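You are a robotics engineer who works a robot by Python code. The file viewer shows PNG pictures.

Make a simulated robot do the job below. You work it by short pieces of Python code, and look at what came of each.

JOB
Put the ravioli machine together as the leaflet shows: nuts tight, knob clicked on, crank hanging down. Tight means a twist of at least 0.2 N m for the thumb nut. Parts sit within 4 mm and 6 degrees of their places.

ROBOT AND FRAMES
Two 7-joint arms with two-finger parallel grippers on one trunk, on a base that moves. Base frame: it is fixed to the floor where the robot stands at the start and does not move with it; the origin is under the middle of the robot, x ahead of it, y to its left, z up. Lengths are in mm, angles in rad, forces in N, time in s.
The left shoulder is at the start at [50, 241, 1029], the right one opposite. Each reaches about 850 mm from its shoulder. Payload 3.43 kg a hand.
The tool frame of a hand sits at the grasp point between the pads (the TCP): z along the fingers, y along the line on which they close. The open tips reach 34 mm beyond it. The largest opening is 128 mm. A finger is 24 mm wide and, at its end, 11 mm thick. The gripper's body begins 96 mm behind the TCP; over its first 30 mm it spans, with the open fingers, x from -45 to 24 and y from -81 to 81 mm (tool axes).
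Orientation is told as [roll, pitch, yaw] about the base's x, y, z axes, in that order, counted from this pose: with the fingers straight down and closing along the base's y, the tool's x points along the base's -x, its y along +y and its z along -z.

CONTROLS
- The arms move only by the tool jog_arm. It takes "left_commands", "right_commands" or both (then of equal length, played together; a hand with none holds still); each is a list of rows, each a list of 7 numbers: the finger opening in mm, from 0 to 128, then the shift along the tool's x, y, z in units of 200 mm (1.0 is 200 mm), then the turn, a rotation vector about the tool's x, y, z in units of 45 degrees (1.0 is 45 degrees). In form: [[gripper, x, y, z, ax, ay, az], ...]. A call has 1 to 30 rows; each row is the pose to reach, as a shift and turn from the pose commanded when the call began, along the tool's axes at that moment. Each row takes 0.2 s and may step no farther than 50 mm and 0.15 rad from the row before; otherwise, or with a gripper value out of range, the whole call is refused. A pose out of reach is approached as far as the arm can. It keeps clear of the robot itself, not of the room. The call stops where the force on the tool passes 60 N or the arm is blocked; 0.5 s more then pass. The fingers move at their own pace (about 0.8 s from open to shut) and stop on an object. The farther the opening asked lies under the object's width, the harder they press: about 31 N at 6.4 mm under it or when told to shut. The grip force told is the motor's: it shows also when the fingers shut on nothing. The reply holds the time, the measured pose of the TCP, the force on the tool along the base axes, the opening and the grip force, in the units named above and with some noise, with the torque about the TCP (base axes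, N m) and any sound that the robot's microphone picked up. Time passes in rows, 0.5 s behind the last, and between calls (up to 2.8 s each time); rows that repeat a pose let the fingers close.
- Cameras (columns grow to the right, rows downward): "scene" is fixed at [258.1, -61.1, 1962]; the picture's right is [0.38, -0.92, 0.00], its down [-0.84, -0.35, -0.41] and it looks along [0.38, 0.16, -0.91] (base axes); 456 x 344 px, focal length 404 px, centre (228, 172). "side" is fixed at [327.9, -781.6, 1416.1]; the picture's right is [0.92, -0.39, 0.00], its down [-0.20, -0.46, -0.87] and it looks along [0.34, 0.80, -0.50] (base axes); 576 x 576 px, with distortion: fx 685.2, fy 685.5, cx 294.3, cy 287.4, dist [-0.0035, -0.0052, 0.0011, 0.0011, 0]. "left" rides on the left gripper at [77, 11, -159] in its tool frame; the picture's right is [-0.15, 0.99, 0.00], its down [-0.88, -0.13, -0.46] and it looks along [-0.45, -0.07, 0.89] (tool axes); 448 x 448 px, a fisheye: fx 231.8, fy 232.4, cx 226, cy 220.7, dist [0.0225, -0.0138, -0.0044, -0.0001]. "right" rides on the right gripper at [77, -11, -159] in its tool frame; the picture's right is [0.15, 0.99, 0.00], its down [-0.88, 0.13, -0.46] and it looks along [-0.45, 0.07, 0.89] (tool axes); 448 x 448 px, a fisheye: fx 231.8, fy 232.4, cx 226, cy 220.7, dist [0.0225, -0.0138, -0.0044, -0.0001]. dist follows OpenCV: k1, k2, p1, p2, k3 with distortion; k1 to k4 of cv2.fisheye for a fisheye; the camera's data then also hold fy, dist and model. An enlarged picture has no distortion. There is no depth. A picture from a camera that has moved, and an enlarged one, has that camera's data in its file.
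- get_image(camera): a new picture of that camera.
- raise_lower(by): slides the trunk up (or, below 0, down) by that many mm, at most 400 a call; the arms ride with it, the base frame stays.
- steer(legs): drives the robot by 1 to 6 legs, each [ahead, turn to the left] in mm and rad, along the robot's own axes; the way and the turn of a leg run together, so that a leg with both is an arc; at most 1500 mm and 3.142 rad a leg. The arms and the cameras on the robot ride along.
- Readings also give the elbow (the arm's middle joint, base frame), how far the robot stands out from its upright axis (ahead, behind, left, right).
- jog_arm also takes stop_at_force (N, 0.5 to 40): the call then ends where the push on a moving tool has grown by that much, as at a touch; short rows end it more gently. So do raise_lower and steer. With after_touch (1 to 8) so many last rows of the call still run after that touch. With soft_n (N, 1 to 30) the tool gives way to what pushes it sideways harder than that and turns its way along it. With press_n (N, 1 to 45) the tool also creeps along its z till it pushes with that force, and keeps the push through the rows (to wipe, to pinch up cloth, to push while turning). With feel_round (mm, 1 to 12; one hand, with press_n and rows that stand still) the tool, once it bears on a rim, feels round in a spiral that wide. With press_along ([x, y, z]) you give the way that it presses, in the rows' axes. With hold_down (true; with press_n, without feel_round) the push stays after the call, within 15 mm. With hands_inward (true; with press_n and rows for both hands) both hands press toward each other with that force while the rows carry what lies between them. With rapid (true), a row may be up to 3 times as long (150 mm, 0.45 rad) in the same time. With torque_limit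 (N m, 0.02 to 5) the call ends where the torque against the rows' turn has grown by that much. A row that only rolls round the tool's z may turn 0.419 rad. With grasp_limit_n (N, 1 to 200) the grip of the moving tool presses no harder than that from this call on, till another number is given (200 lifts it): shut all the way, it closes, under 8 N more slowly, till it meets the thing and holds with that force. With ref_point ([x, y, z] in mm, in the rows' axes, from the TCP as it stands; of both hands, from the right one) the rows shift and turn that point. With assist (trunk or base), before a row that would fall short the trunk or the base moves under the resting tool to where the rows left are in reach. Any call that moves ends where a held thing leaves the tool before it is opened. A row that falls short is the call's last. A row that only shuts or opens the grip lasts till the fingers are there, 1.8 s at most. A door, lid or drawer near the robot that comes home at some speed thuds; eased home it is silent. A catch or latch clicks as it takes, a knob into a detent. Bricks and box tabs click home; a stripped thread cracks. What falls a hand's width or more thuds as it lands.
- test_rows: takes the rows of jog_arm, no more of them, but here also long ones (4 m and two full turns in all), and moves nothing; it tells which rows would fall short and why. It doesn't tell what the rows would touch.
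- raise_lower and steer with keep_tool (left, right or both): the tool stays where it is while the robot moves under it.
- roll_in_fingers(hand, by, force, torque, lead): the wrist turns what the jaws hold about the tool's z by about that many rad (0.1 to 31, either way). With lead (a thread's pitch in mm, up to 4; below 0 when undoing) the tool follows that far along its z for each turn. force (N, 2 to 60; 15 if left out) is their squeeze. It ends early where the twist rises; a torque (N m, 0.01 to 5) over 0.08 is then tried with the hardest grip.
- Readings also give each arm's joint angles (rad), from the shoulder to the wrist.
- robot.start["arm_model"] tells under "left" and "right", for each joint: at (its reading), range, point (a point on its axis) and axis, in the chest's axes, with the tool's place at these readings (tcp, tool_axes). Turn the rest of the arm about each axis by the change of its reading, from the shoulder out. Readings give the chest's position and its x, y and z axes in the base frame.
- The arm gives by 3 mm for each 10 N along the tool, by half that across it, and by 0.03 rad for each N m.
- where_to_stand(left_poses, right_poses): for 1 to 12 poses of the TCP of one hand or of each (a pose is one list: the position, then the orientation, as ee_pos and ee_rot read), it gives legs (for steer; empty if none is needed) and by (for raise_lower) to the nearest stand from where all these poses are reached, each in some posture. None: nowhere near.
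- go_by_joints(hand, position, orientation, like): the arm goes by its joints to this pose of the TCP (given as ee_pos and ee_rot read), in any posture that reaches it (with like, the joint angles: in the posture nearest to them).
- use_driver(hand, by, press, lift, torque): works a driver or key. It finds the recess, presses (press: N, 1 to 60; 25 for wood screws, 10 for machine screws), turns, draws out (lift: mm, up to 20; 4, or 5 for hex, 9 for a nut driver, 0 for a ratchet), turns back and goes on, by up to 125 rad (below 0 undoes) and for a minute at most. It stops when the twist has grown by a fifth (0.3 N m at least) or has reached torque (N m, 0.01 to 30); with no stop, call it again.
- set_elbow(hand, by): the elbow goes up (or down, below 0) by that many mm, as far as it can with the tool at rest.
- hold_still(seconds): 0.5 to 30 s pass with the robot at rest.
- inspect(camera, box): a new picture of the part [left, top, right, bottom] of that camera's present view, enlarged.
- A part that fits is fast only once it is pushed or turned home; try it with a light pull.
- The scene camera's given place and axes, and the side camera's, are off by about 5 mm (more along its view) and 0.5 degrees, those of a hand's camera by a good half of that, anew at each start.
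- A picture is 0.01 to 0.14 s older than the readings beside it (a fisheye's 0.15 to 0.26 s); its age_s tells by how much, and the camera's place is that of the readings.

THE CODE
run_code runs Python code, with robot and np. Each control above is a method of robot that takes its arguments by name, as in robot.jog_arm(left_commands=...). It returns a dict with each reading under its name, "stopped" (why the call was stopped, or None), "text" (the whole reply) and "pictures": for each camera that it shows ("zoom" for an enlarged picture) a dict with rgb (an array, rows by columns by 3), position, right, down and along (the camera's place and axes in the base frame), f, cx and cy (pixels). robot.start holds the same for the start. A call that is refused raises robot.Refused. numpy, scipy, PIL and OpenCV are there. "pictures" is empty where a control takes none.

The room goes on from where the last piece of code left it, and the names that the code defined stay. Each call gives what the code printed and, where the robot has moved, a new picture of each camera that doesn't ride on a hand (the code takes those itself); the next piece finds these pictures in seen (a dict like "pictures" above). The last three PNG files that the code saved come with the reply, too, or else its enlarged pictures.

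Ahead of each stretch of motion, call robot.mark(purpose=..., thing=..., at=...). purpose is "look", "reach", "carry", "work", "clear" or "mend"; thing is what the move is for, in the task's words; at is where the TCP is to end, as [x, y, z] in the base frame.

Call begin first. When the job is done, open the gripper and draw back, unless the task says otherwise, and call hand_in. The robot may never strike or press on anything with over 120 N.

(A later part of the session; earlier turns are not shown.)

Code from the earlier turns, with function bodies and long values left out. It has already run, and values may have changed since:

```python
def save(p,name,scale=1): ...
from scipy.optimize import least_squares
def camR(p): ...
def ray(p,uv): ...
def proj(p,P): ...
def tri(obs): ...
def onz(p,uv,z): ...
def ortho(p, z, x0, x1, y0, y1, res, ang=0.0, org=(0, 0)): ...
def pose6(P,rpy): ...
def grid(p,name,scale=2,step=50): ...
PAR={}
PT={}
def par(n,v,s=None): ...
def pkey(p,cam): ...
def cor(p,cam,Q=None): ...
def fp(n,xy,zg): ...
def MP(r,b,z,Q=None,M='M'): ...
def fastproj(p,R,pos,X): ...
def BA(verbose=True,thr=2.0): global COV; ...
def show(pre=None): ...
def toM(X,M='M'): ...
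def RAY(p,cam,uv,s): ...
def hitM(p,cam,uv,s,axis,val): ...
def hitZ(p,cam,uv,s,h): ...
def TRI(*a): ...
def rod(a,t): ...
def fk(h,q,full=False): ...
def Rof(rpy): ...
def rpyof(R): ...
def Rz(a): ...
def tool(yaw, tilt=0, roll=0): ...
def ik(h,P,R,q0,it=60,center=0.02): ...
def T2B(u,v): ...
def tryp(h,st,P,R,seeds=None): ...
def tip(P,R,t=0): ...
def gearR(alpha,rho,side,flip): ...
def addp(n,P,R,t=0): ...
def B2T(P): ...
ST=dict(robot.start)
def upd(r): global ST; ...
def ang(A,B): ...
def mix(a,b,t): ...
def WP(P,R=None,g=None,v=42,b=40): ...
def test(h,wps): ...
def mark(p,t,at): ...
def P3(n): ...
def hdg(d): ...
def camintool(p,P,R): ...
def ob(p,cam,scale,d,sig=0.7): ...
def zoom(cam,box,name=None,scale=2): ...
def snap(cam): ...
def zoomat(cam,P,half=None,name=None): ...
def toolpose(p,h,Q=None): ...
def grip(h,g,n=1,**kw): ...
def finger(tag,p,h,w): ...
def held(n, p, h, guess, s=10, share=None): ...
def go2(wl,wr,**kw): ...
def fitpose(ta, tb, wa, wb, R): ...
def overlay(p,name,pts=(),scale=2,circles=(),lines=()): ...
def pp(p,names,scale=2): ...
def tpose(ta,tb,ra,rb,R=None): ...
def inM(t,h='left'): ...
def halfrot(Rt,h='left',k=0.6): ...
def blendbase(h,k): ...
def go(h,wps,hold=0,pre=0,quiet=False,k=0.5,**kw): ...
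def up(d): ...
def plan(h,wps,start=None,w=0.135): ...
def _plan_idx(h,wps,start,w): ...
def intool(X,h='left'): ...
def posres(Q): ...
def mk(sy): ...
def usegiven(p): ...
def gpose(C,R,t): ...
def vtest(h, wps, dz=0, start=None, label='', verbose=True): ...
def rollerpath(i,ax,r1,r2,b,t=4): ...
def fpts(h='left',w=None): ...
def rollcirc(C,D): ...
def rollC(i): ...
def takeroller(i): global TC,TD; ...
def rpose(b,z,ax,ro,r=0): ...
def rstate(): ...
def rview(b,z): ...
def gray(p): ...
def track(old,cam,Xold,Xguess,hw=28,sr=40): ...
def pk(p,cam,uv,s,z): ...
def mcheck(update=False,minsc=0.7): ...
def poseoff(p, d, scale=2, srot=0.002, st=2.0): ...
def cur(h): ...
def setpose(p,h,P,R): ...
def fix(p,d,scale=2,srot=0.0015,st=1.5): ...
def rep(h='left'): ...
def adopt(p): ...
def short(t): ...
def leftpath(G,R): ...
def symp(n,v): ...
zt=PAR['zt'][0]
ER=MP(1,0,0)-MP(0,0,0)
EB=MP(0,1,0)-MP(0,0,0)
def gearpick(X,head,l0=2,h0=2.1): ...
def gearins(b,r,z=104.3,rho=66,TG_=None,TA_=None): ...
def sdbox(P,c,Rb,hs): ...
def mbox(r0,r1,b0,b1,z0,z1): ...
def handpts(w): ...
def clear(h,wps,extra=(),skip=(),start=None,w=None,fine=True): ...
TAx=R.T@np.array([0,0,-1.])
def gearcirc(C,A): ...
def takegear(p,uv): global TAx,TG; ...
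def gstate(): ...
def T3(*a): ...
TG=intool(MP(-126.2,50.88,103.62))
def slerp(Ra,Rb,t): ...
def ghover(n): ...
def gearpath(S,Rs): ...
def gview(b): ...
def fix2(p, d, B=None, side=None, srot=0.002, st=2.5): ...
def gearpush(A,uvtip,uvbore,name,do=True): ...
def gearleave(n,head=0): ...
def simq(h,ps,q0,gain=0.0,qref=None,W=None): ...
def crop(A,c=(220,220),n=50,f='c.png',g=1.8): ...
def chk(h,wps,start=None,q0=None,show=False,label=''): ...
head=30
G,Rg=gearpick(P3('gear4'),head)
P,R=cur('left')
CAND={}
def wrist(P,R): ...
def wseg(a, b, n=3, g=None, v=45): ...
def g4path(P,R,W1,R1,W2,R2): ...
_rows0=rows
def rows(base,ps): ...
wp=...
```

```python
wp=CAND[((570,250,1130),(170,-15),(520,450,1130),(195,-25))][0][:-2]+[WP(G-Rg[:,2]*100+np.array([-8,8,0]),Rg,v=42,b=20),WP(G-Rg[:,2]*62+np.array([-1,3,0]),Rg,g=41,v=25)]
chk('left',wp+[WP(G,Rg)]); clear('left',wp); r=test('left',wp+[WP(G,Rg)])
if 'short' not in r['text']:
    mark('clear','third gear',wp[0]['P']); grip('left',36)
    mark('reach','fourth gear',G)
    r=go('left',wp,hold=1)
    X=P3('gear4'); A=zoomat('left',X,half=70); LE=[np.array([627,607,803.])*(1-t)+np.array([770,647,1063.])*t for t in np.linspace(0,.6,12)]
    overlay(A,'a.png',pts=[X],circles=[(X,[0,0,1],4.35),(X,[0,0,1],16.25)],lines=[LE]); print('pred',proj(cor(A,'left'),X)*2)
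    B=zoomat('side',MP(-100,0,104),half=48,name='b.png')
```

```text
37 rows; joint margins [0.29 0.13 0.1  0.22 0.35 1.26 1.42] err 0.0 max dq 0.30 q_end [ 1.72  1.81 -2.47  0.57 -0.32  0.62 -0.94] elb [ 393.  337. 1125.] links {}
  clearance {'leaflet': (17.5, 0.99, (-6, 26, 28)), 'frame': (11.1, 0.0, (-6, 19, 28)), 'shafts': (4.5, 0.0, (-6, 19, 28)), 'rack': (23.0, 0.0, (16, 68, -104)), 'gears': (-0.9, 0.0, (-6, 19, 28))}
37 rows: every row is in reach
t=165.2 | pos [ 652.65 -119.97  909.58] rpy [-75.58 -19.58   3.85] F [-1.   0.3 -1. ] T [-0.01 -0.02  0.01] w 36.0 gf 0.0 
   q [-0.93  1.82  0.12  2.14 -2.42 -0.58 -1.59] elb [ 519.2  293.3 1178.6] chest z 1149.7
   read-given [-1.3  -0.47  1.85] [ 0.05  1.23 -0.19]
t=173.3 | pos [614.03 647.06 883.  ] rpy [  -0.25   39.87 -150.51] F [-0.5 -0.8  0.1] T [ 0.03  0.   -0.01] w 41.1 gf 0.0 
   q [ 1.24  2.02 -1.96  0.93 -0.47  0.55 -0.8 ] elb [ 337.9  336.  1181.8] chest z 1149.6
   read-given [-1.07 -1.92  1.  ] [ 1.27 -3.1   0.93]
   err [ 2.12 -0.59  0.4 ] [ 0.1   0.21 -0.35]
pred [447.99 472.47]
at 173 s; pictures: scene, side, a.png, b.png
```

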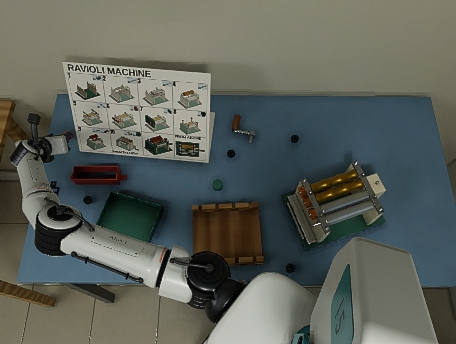

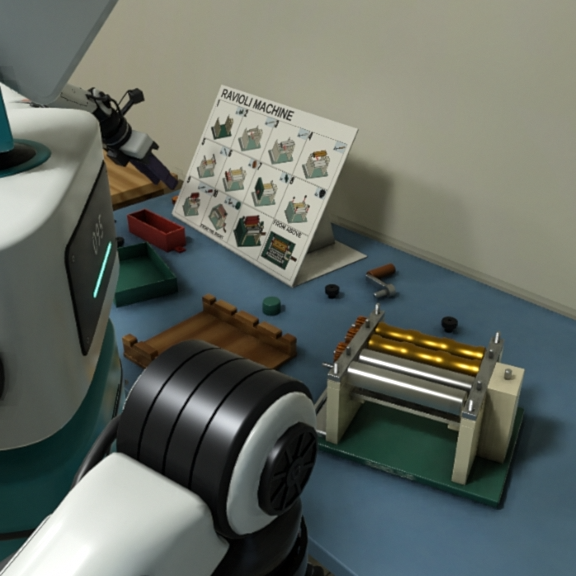

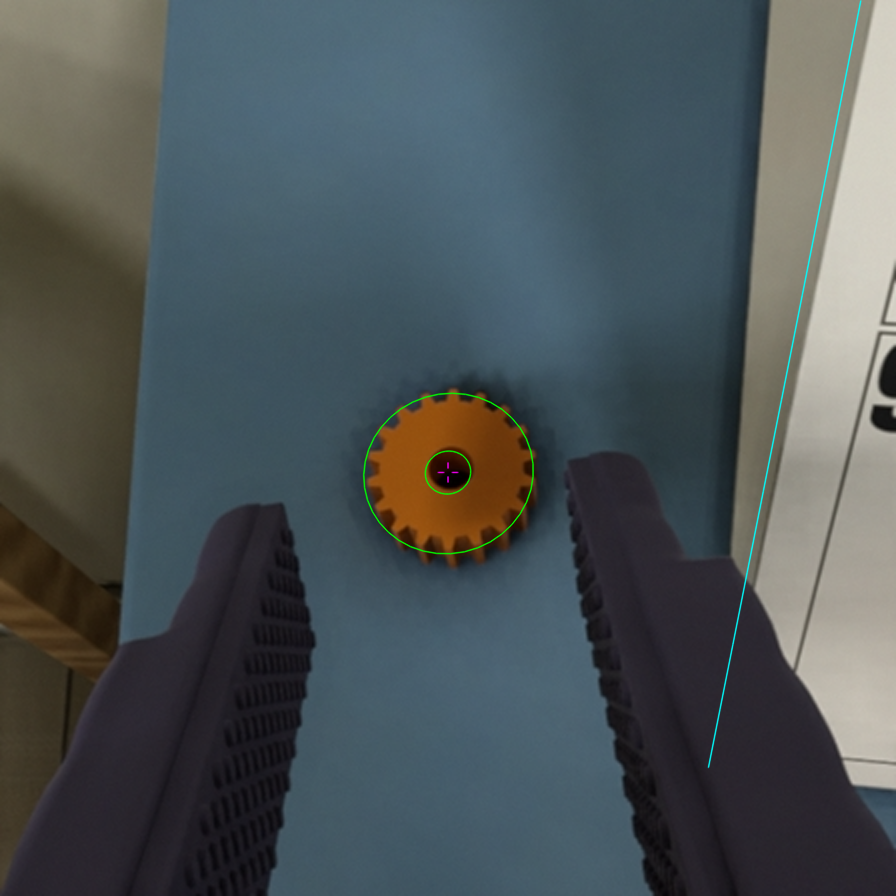

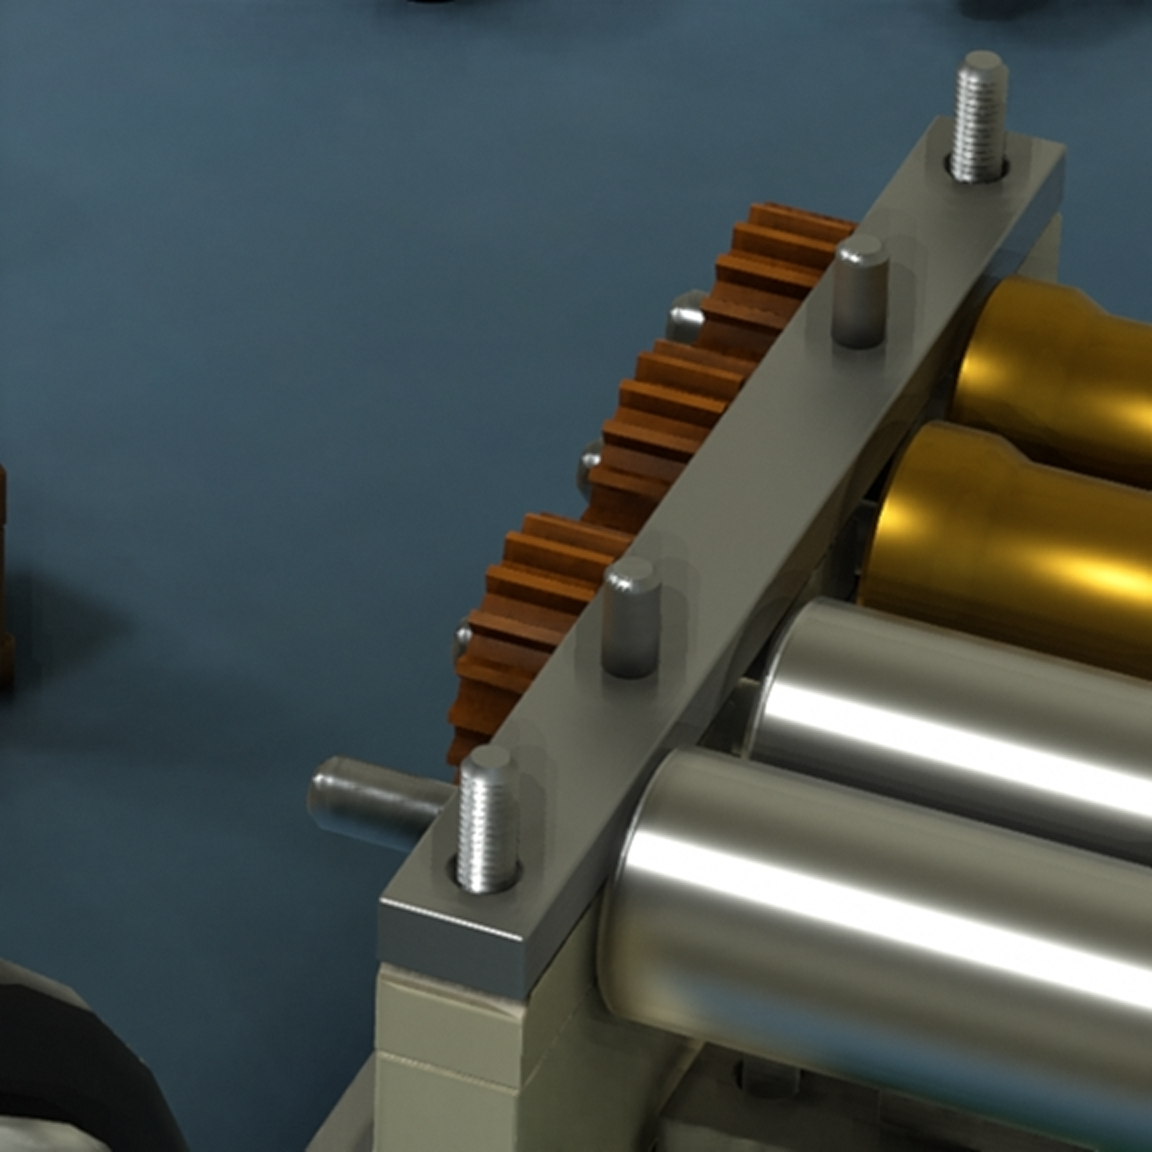

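```python
P,R=cur('left'); prof=[]
for uv in [(640,460),(660,500),(688,560),(730,558),(752,590),(795,665),(850,780),(890,850)]:
    o,d=RAY(A,'left',uv,2); o=R.T@(o-P); d=R.T@d
    print(uv,[(o+d*(x-o[0])/d[0]).round(1) for x in (12,-12)])
X=hitZ(A,'left',(451,469.5),2,PAR['hgear'][0]); print(X)
G,Rg=gearpick(X,head)
# leaflet edge in the tool frame at the grasp
print([(Rg.T@(L-G)).round(1) for L in LE[:6]])
```

```text
(640, 460) [array([12. , 31.1, 27.4]), array([-12. ,  38.8,  98.6])]
(660, 500) [array([12. , 31.4, 10.2]), array([-12. ,  39.1,  74.8])]
(688, 560) [array([ 12. ,  31.5, -10.8]), array([-12. ,  39.3,  45.6])]
(730, 558) [array([ 12. ,  36.1, -12. ]), array([-12. ,  45.7,  44. ])]
(752, 590) [array([ 12. ,  36.6, -21.6]), array([-12. ,  46.4,  30.7])]
(795, 665) [array([ 12. ,  36.9, -40.1]), array([-12. ,  46.7,   4.9])]
(850, 780) [array([ 12. ,  36.3, -61.3]), array([-12. ,  46. , -24.6])]
(890, 850) [array([ 12. ,  36.5, -71.6]), array([-12. ,  46.2, -38.8])]
[661.68 672.06 809.96]
[array([-56.6,  39. ,  -5.6]), array([-41.5,  41. , -11.4]), array([-26.4,  43. , -17.2]), array([-11.2,  45. , -23.1]), array([  3.9,  47. , -28.9]), array([ 19. ,  49.1, -34.7])]
at 173 s; pictures: none, as the robot has not moved
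```

```python
r=go('left',[WP(G-Rg[:,2]*20+up(3),Rg,g=41,v=20,b=8),WP(G,Rg,v=9)],k=1)
A=zoomat('left',X,half=50); overlay(A,'a.png',pts=[X],circles=[(X,[0,0,1],4.35),(X,[0,0,1],16.25)]); print('pred',proj(cor(A,'left'),X)*2)
if not r['stopped'] and np.linalg.norm(ST['left_contact_force'])<3:
    grip('left',20)
    A=zoomat('left',X,half=50); overlay(A,'a.png',pts=[X],circles=[(X,[0,0,1],4.35),(X,[0,0,1],16.25)]); print('pred',proj(cor(A,'left'),X)*2)
```

```text
t=174.9 | pos [646.97 665.14 835.37] rpy [   0.37   39.87 -149.54] F [-0.8 -0.2 -0.3] T [0.   0.04 0.01] w 41.1 gf 0.1 
   q [ 1.71  1.8  -2.48  0.56 -0.28  0.63 -0.94] elb [ 396.5  337.6 1122.5] chest z 1149.6
   read-given [-1.74  0.11 -0.73] [ 0.29 -1.81 -0.62]
   err [-1.21  0.88  0.26] [-0.31 -0.03  0.22]
pred [441.33 456.24]
t=175.7 | pos [646.83 665.21 835.41] rpy [   0.31   39.78 -149.56] F [ 0.3 -0.3  0.2] T [0.   0.02 0.  ] w 28.4 gf 26.9 
   q [ 1.71  1.8  -2.48  0.56 -0.28  0.63 -0.94] elb [ 396.5  337.6 1122.5] chest z 1149.6
   read-given [-1.65  0.18 -0.62] [-0.59  1.98 -0.54]
pred [442.68 454.88]
at 176 s; pictures: scene, side, a.png
```

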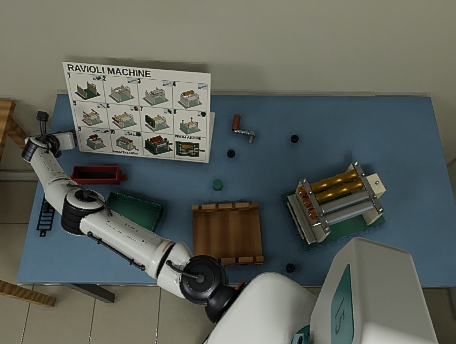

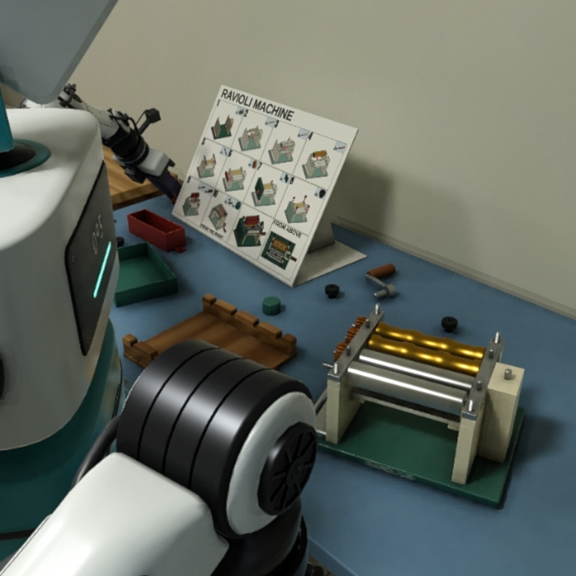

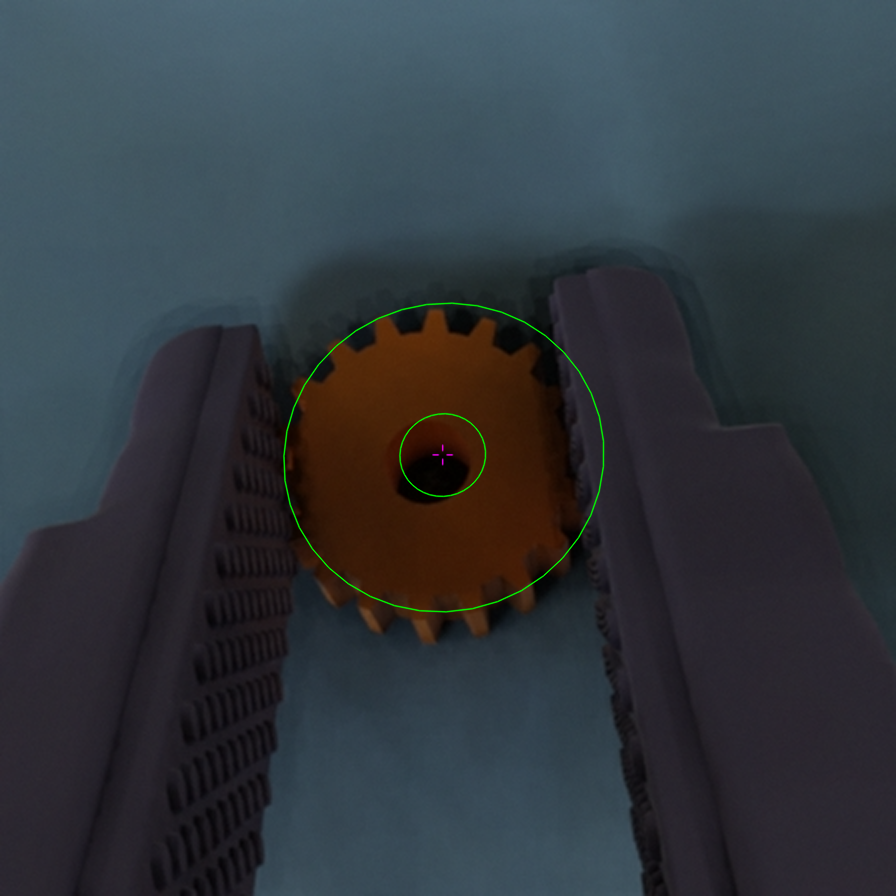

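```python
takegear(A,(427,462))
S,Rs=gearins(-49.3-1.0,-123,104.6+2.0)
P,R=cur('left'); GE=np.array([list(TG)+[17]])
def g4back(W2,R2,W1,R1):
    P1=P-R[:,2]*95+np.array([-8,8,0])+up(8); e=S-ER*22+EB*10+up(12)
    return [WP(P-R[:,2]*12+up(14),R,v=20,b=10),WP(P1,R,v=40,b=30),WP(W2+236*R2[:,2],R2,v=45,b=200)]+wseg((W2,R2),(W1,R1),2)+wseg((W1,R1),(wrist(e,Rs),Rs),4)[:-1]+[WP(e,Rs,v=35,b=14),WP(S-ER*7,Rs,v=20,b=6),WP(S,Rs,v=10)]
for key in [((520,450,1130),(195,-25),(570,250,1130),(170,-15)),((520,450,1130),(195,-25),(580,250,1125),(175,-18))]:
    wp=g4back(np.array(key[0]),tool(*key[1]),np.array(key[2]),tool(*key[3]))
    clear('left',wp,extra=GE,w=29); chk('left',wp+[WP(S+ER*31,Rs)],show=True); r=test('left',wp+[WP(S+ER*31,Rs)]); CAND[key]=wp
```

```text
gear in tool [-7.84 -0.23 34.07] [-0.64 -0.    0.77]
  clearance {'leaflet': (16.6, 0.0, (-4, 24, -30)), 'frame': (17.0, 0.99, (-8, 0, 34)), 'shafts': (-2.0, 0.99, (-8, 0, 34)), 'rack': (28.2, 0.99, (16, 68, -104)), 'table': (-3.5, 0.0, (-8, 0, 34)), 'hopper': (24.0, 0.21, (-8, 0, 34)), 'gears': (9.8, 0.99, (-8, 0, 34))}
 38 rows; joint margins [0.03 0.12 0.24 0.2  0.   1.32 1.53] err 0.3 max dq 0.42 q_end [-1.12  1.75  0.38  2.18 -2.7  -0.47 -1.33] elb [ 512.  299. 1160.] links {}
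    [ 1.56  1.83 -2.33  0.62 -0.32  0.62 -0.91] [ 387.  338. 1137.] [ 513.  588. 1027.]
    [ 1.05  2.17 -1.82  1.14 -0.49  0.55 -0.75] [ 306.  326. 1224.] [ 463.  552. 1103.]
    [ 0.69  2.29 -1.58  1.59 -0.6   0.51 -0.58] [ 319.  301. 1295.] [ 511.  459. 1126.]
    [ 0.42  2.38 -1.36  1.96 -0.7   0.41 -0.45] [ 348.  271. 1344.] [ 544.  353. 1130.]
    [ 0.17  2.44 -1.09  2.23 -0.83  0.23 -0.36] [ 395.  241. 1374.] [ 566.  251. 1127.]
    [ 0.1   2.41 -1.02  2.29 -0.99 -0.05 -0.48] [ 415.  243. 1368.] [ 567.  224. 1110.]
    [ 0.04  2.34 -0.99  2.31 -1.14 -0.31 -0.67] [ 432.  251. 1354.] [ 567.  212. 1088.]
    [ 0.01  2.26 -0.95  2.31 -1.29 -0.49 -0.9 ] [ 444.  265. 1333.] [ 569.  199. 1068.]
    [-0.01  2.15 -0.91  2.3  -1.52 -0.6  -1.1 ] [ 453.  280. 1306.] [ 572.  187. 1046.]
    [-0.06  2.05 -0.86  2.29 -1.79 -0.67 -1.27] [ 463.  292. 1279.] [ 576.  175. 1026.]
    [-0.14  1.96 -0.76  2.26 -2.1  -0.69 -1.39] [ 474.  299. 1251.] [ 582.  162. 1006.]
    [-0.26  1.87 -0.62  2.24 -2.44 -0.67 -1.47] [ 484.  304. 1223.] [587. 146. 989.]
    [-0.81  1.66  0.07  2.21 -2.86 -0.48 -1.22] [ 484.  313. 1155.] [602. 104. 974.]
38 rows: every row is in reach
  clearance {'leaflet': (16.6, 0.0, (-4, 24, -30)), 'frame': (17.0, 0.99, (-8, 0, 34)), 'shafts': (-2.0, 0.99, (-8, 0, 34)), 'rack': (28.2, 0.99, (16, 68, -104)), 'table': (-3.4, 0.0, (-8, 0, 34)), 'hopper': (24.5, 0.21, (-8, 0, 34)), 'gears': (9.8, 0.99, (-8, 0, 34))}
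 38 rows; joint margins [0.11 0.13 0.24 0.22 0.25 1.24 1.44] err 0.1 max dq 0.29 q_end [-1.04  1.8   0.27  2.18 -2.58 -0.49 -1.43] elb [ 521.  293. 1172.] links {}
    [ 1.56  1.83 -2.33  0.62 -0.32  0.62 -0.91] [ 387.  338. 1137.] [ 513.  588. 1027.]
    [ 1.05  2.17 -1.81  1.15 -0.49  0.55 -0.75] [ 306.  326. 1225.] [ 463.  551. 1103.]
    [ 0.68  2.29 -1.58  1.59 -0.6   0.5  -0.58] [ 320.  301. 1295.] [ 512.  458. 1126.]
    [ 0.39  2.37 -1.34  1.96 -0.69  0.37 -0.41] [ 356.  271. 1344.] [ 550.  349. 1128.]
    [ 0.1   2.43 -1.04  2.21 -0.8   0.13 -0.29] [ 412.  237. 1374.] [ 575.  248. 1122.]
    [ 0.01  2.41 -0.98  2.27 -0.95 -0.17 -0.43] [ 433.  236. 1369.] [ 575.  223. 1105.]
    [-0.04  2.35 -0.94  2.29 -1.09 -0.42 -0.64] [ 448.  244. 1355.] [ 574.  211. 1084.]
    [-0.07  2.27 -0.9   2.3  -1.25 -0.6  -0.88] [ 458.  258. 1335.] [ 574.  198. 1064.]
    [-0.1   2.17 -0.86  2.29 -1.48 -0.71 -1.09] [ 467.  272. 1310.] [ 576.  187. 1043.]
    [-0.16  2.08 -0.79  2.28 -1.74 -0.76 -1.28] [ 476.  283. 1285.] [ 579.  175. 1024.]
    [-0.25  2.   -0.69  2.25 -2.03 -0.76 -1.43] [ 487.  291. 1259.] [ 584.  162. 1005.]
    [-0.38  1.92 -0.55  2.24 -2.35 -0.72 -1.54] [ 497.  295. 1234.] [588. 146. 989.]
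    [-0.79  1.77 -0.02  2.21 -2.62 -0.53 -1.44] [ 505.  302. 1179.] [602. 104. 974.]
38 rows: every row is in reach
at 176 s; pictures: scene, side
```

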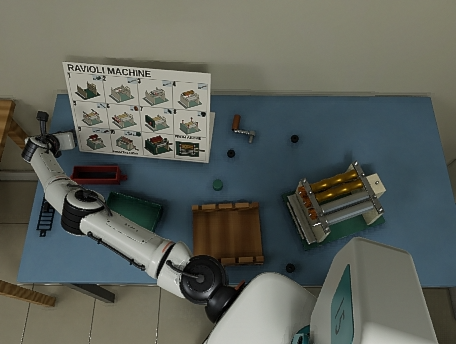

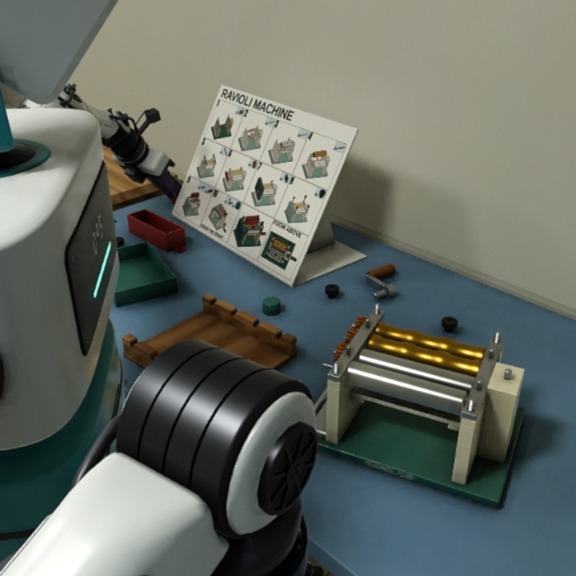

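```python
mark('carry','fourth gear',S+ER*28)
r=go('left',wp,hold=1)
SHB=[51.6,20.5,-18.0,-49.3]
gstate(); A,B=gview(-49.3); crop(A)
```

```text
t=184.0 | pos [ 615.33 -115.37  909.14] rpy [-73.89 -18.18  -0.55] F [-0.3 -0.2 -0.9] T [ 0.02 -0.02 -0.01] w 28.4 gf 26.2 
   q [-0.74  1.86 -0.13  2.21 -2.45 -0.6  -1.59] elb [ 519.1  289.2 1198.5] chest z 1149.3
   read-given [-0.45  0.53 -0.49] [0.95 0.41 1.31]
   err [ 2.51  0.58 -2.23] [ 0.03 -0.11  0.39]
gear centre [-121.67  -47.81  104.37] axis [1.   0.01 0.  ]
hand: top (436, 426) bottom (446, 456) tips [(969, 1298), (794, 1021), (594, 704), (443, 465)]
   studs BL FL BR FR, pins BL FL BR FR [(820, 1588), (166, 480), (736, 1339), (341, 678), (645, 1248), (340, 735), (635, 1144), (451, 837)]
side: inner face (569, 561) outer (469, 534) tips [(979, 111), (878, 249), (746, 430), (632, 586)]
at 184 s; pictures: scene, side, a.png, b.png, c.png
```

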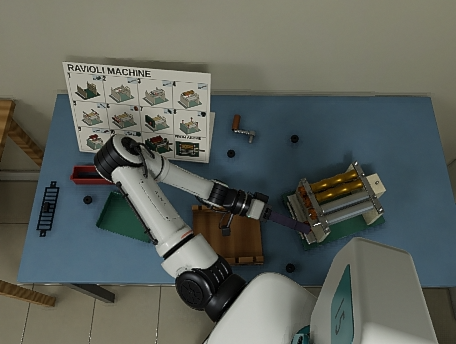

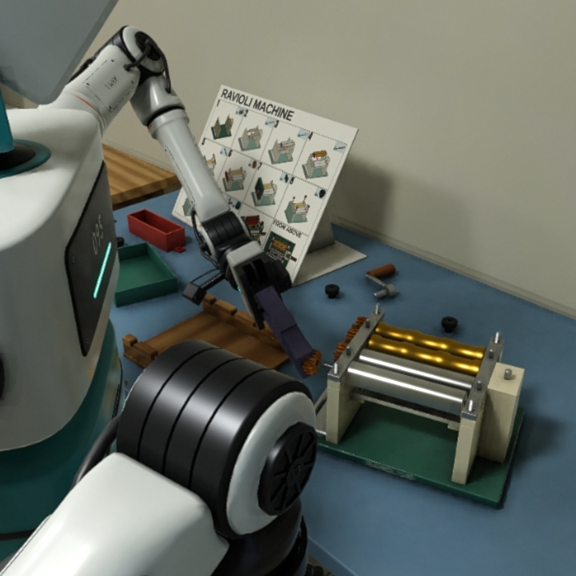

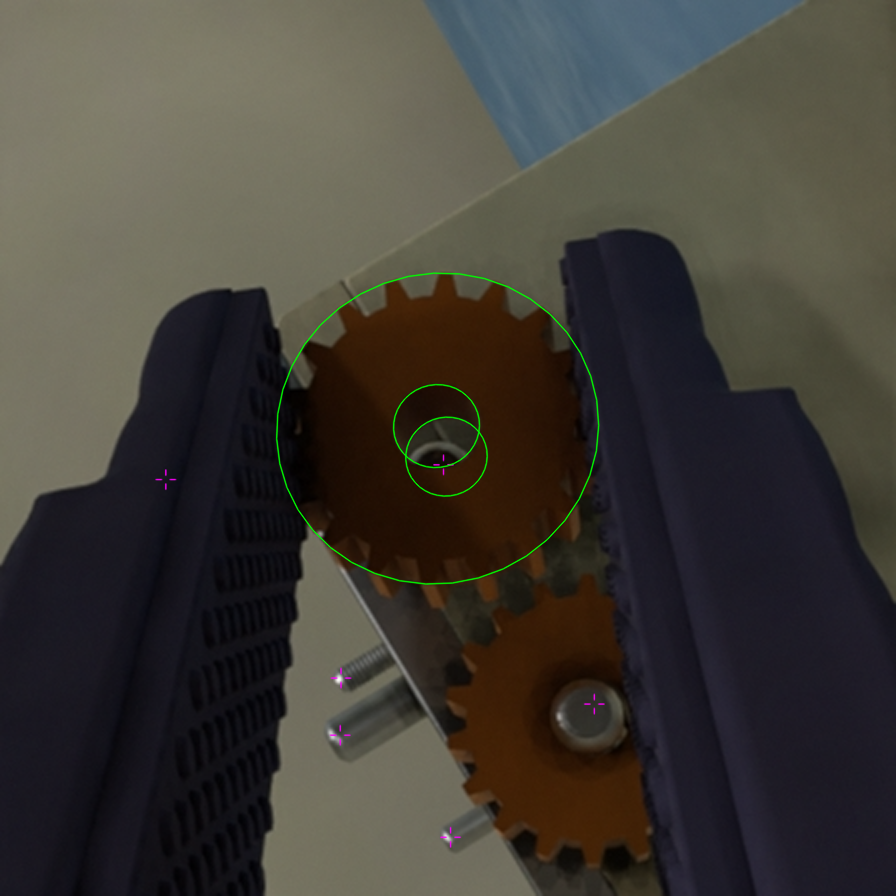

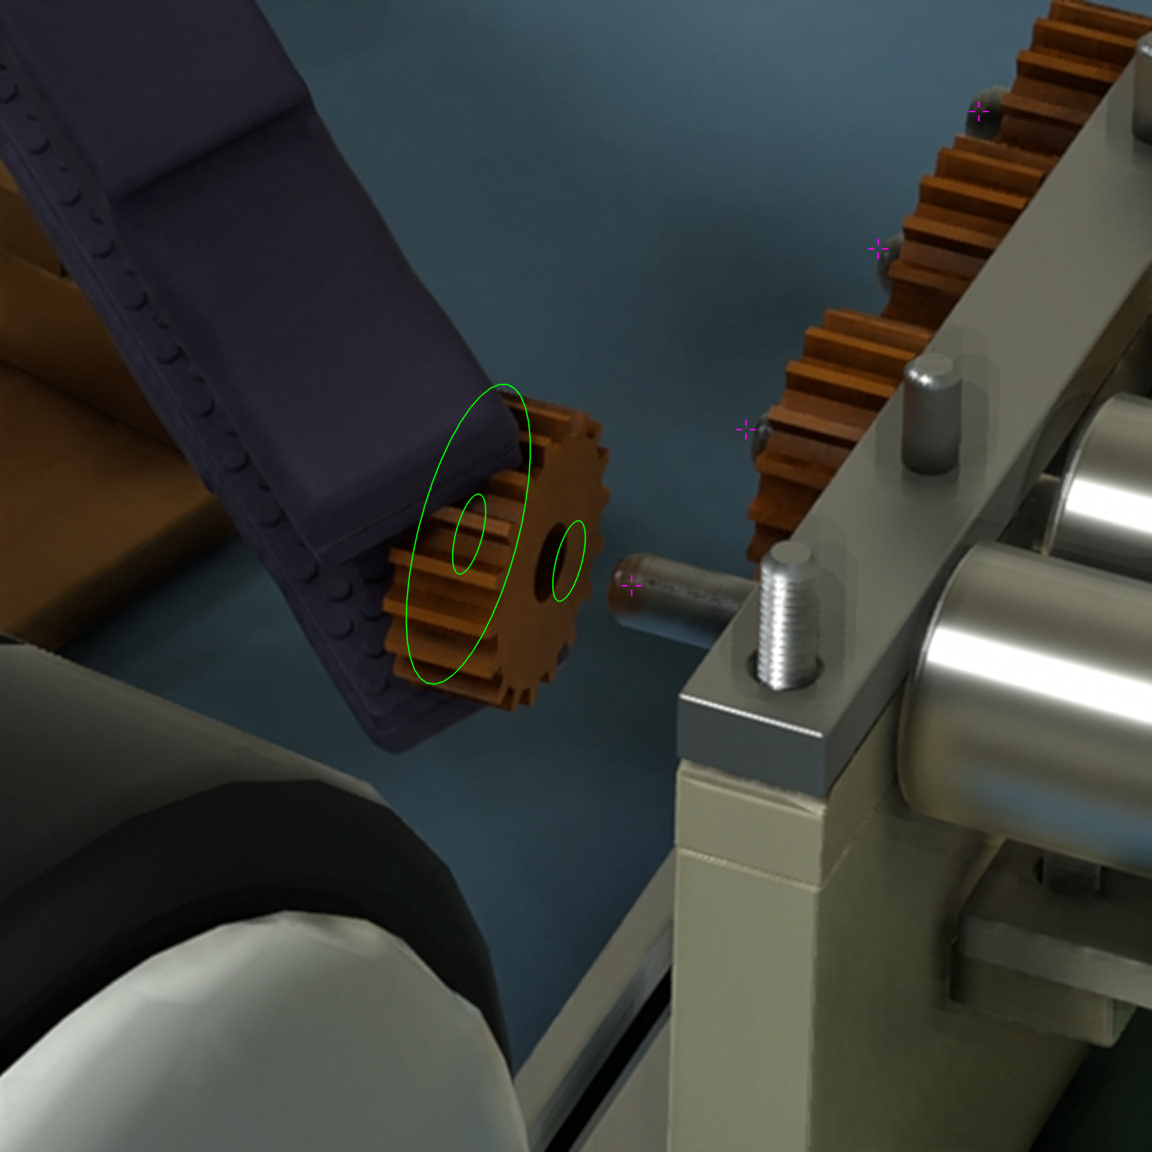

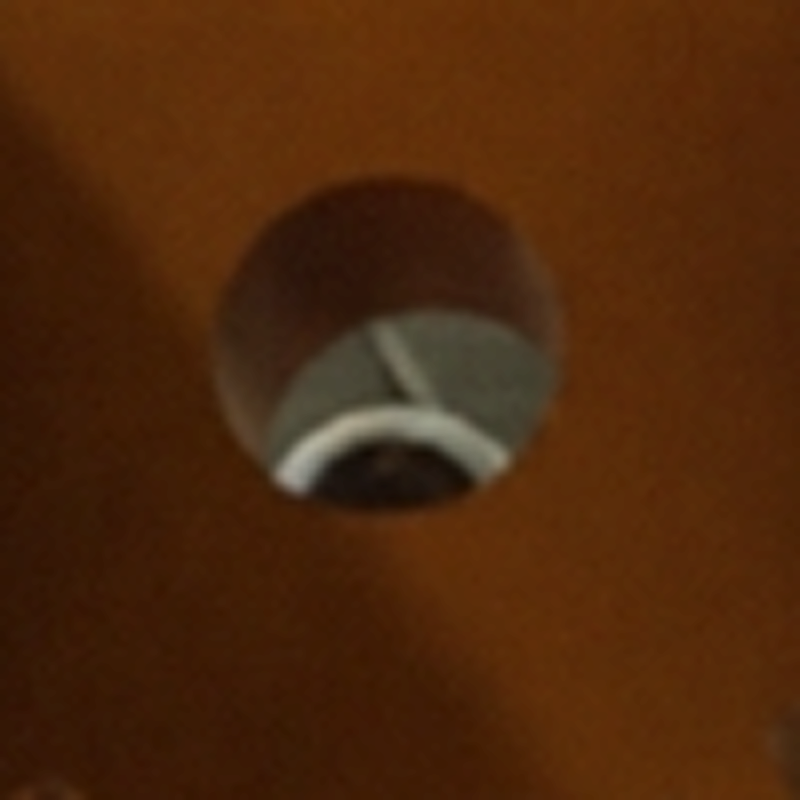

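```python
fix2(A,[(MP(-108.1,-49.4,104.6),(439.5,475)),('studFR',(338,680)),(MP(81.1,-34.4,131),(448,840)),(MP(-81.1,-34.4,131),(336,742))],B,[(TG+TAx*5.75,(551,562))])
gstate()
gearpush(A,(439.5,475),(437,426.3),'fourth gear')
A,B=gview(-49.3)
```

```text
pose fixed by (M) [-2.07 -0.21 -0.85] rot [-0.31  0.37  1.34] res [-0.69 -1.14  0.59  1.21 -0.5  -0.2   1.04 -0.33 -0.37  1.07]
gear centre [-123.72  -47.98  103.52] axis [1.   0.01 0.  ]
tip [-108.1   -49.25  104.6 ] bore [-129.47  -47.96  103.49] C [-123.72  -47.98  103.52]
t=186.6 | pos [ 633.84 -138.01  910.23] rpy [-73.9  -18.25  -0.5 ] F [0.4 0.2 0. ] T [0.   0.04 0.02] w 28.4 gf 27.0 
   q [-0.96  1.9   0.14  2.18 -2.38 -0.56 -1.6 ] elb [ 537.5  277.8 1190.2] chest z 1149.2
   > stopped in row 9 (left hand): the force on the tool changed by as much as was asked; the commanded pose now lies on the row's line, as far along as the tool got
   read-given [-0.88 -1.78 -0.06] [ 1.14  2.22 -0.03]
   err [ 0.87 -0.34  0.83] [ 0.01 -0.09 -0.03]
stopped in row 9 (left hand): the force on the tool changed by as much as was asked; the commanded pose now lies on the row's line, as far along as the tool got
gear centre [-92.42 -48.85 105.47] axis [1.   0.01 0.  ]
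hand: top (445, 462) bottom (455, 493) tips [(1054, 1387), (848, 1064), (615, 698), (442, 426)]
   studs BL FL BR FR, pins BL FL BR FR [(875, 1714), (131, 453), (763, 1401), (337, 691), (673, 1322), (326, 739), (653, 1191), (455, 861)]
side: inner face (691, 605) outer (589, 577) tips [(847, 88), (746, 225), (614, 406), (500, 562)]
at 187 s; pictures: scene, side, a.png, b.png
```

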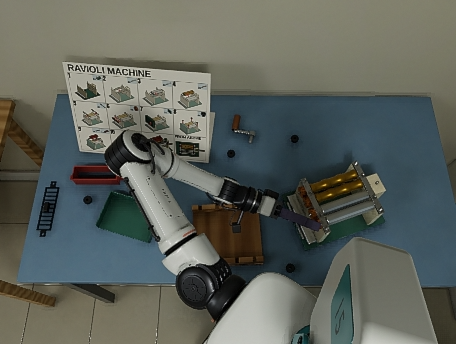

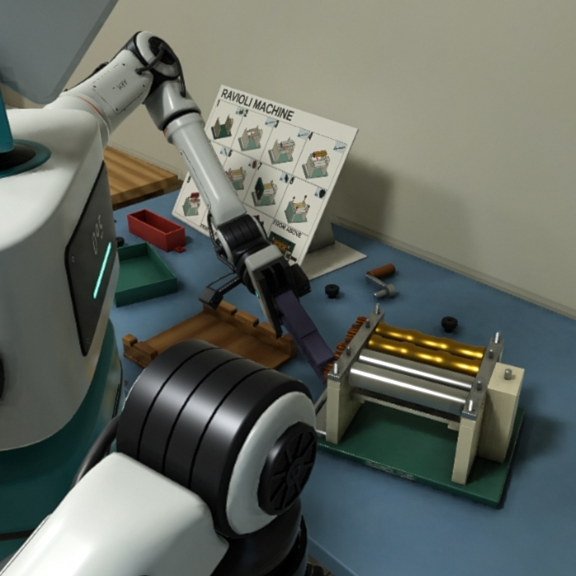

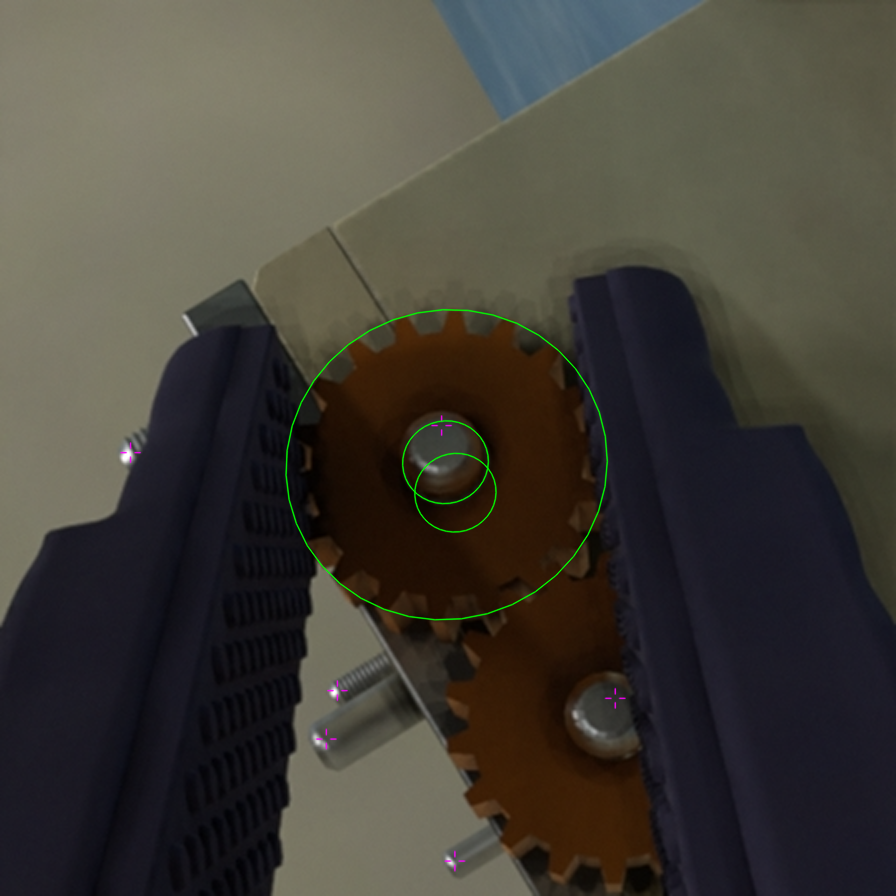

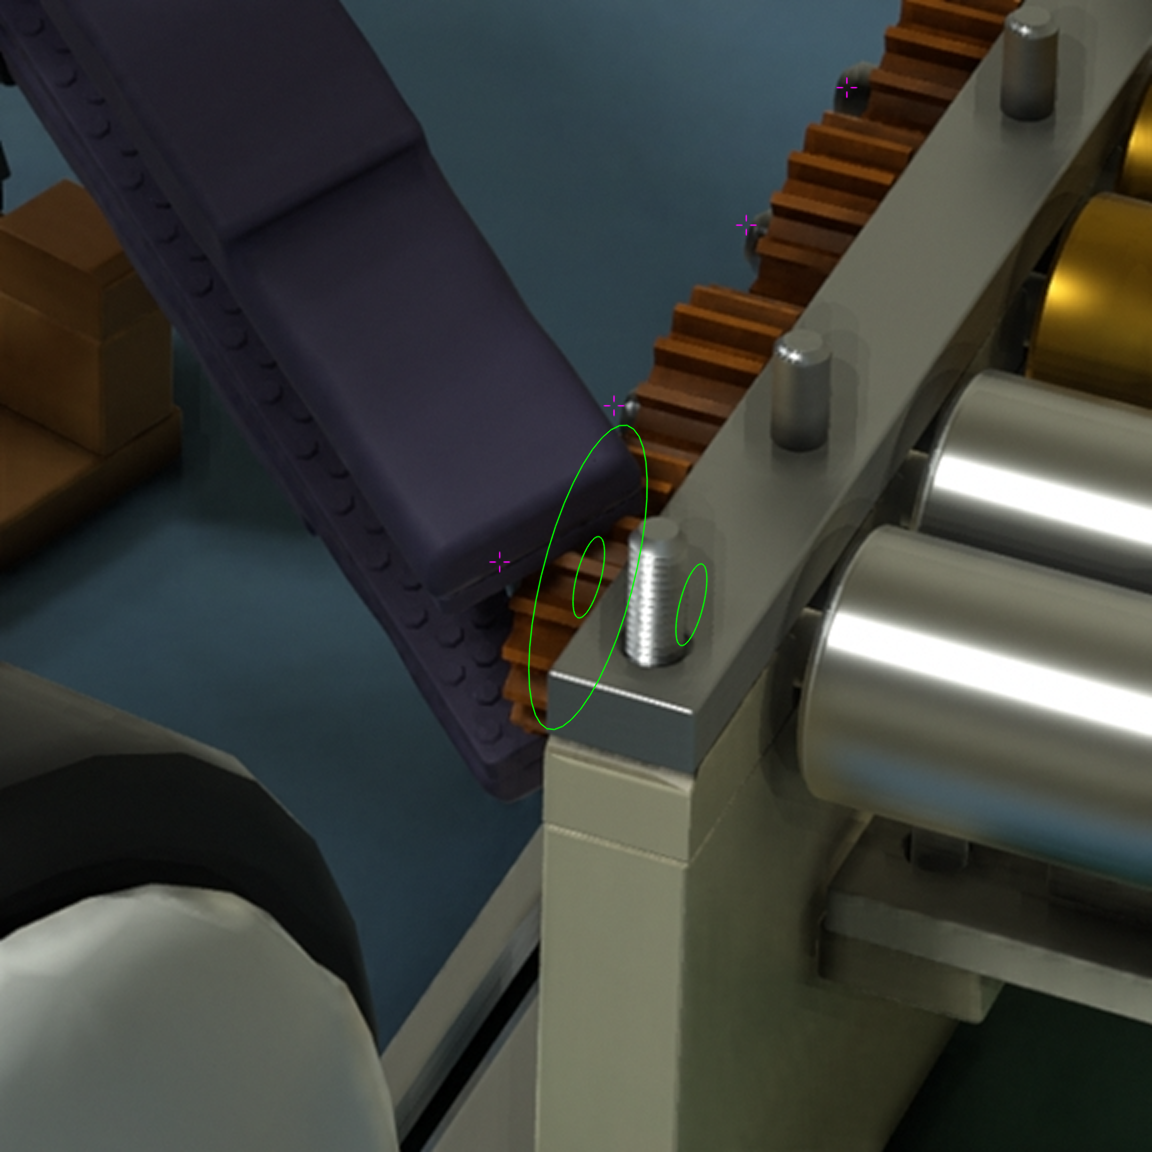

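```python
print([n for n in PT if 'cov' in n or 'hop' in n or 'nut' in n or n.startswith('cr') or 'knob' in n])
for n in PT:
    if 'cov' in n or 'hop' in n: print(n,P3(n))
Z1=zoomat('scene',np.array([490,360,815.]),half=48,name='a.png')
Z2=zoomat('side',np.array([510,350,815.]),half=48,name='b.png')
```

```text
['nutA', 'nutB', 'nutC', 'nutD', 'hopr', 'hopNL', 'hopFL', 'hopNR', 'hopFR', 'crtip', 'hopNRb', 'hopNLb', 'covFL', 'covNL']
hopr [598.16 428.84 803.34]
hopNL [521.57 559.18 838.21]
hopFL [563.64 576.69 838.21]
hopNR [572.25 431.56 838.21]
hopFR [614.98 448.8  838.21]
hopNRb [572.77 432.43 798.46]
hopNLb [521.52 559.92 798.46]
covFL [536.   434.38 829.19]
covNL [423.91 424.73 829.19]
at 187 s; pictures: a.png, b.png
```

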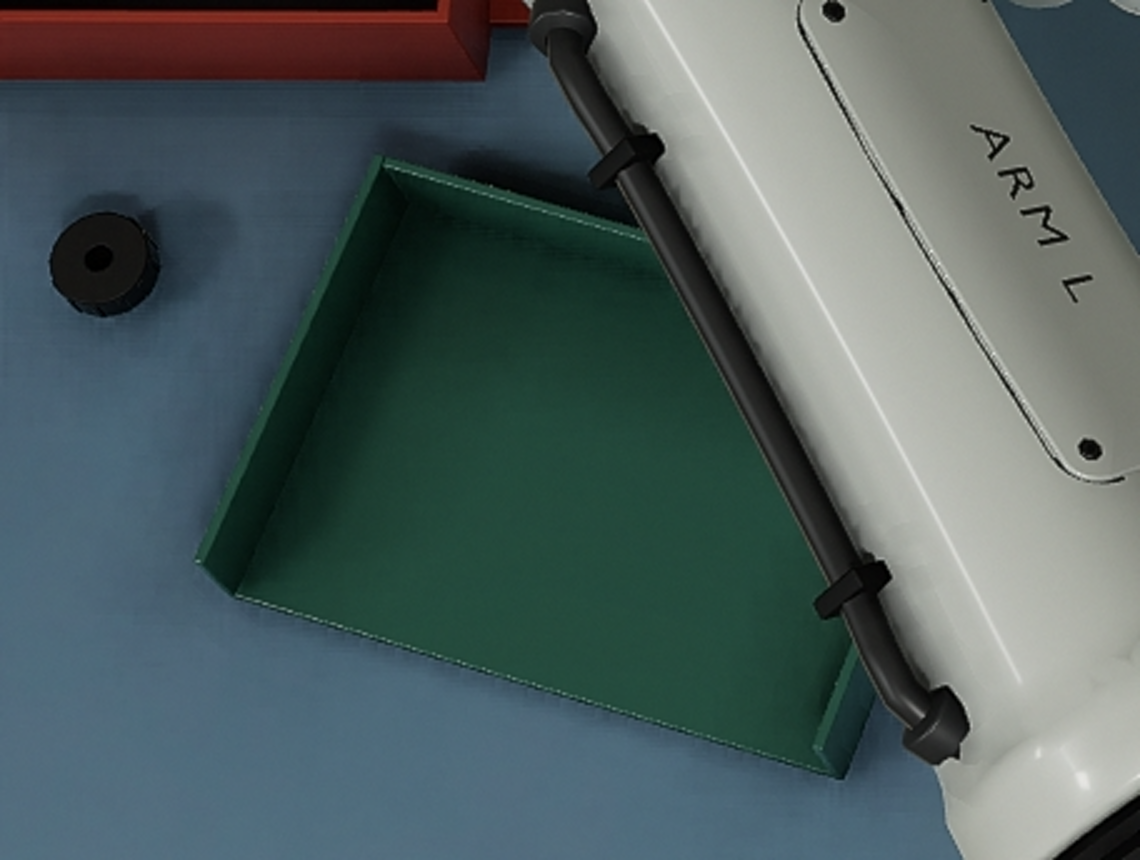

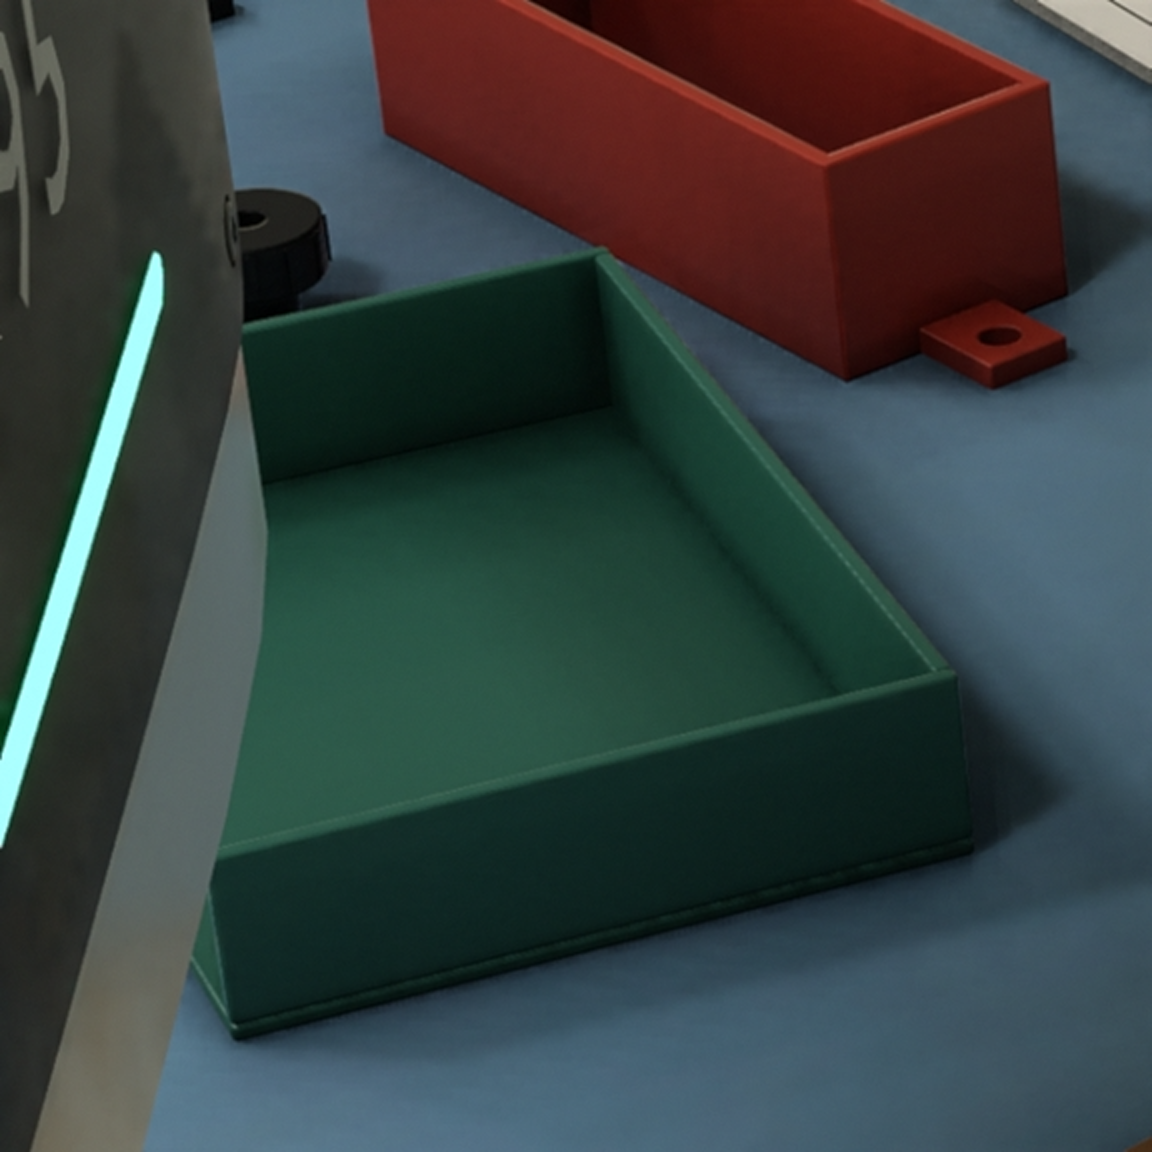

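```python
CD=np.array([112.,164,30.5]); CT=2.5
def cpt(k,D=None):
    D=CD if D is None else D; a,b,c=k[:3]; off=np.array(k[3:6]) if len(k)>3 else 0
    return np.array([a*D[0],b*D[1]/2,c*D[2]])+off
def lying(a):  # columns u,s,n
    return np.array([[np.cos(a),np.sin(a),0],[np.sin(a),-np.cos(a),0],[0,0,1]]).T
cobs=[(Z1,'scene',2.5,{(1,-1,1):(379,154),(0,-1,1):(195,560),(0,1,1):(822,752),(0,1,0):(844,779)}),
      (Z2,'side',2,{(1,-1,1):(604,247),(0,1,1):(218,857),(0,1,0):(238,1040),(1,1,1):(957,673),(1,1,0):(973,852),(1,-1,0,-2.5,2.5,2.5):(612,407)})]
def f(x):
    Rc=lying(x[2]); O=np.array([x[0],x[1],zt])
    return np.concatenate([proj(cor(p,c),O+Rc@cpt(k,x[3:6]))*s-uv for p,c,s,d in cobs for k,uv in d.items()])
r=least_squares(f,[430,342,.1,112,164,30.5]); print(r.x,np.degrees(r.x[2]),r.fun.round(1))
CD=r.x[3:6]; CO=np.array([r.x[0],r.x[1],zt]); CR=lying(r.x[2]); CH=np.degrees(r.x[2]); print(np.linalg.det(CR))
```

```text
[432.04 342.61   0.09 111.9  164.93  30.53] 5.404304719370044 [-2.7  0.1  1.  -0.2  0.5 -5.8  0.5 -1.7 -0.1 -0.  -6.2  0.9  1.8  0.7 -0.2  1.3  1.5  0.5  0.4  2.3]
-0.9999999999999999
at 187 s; pictures: none, as the robot has not moved
```

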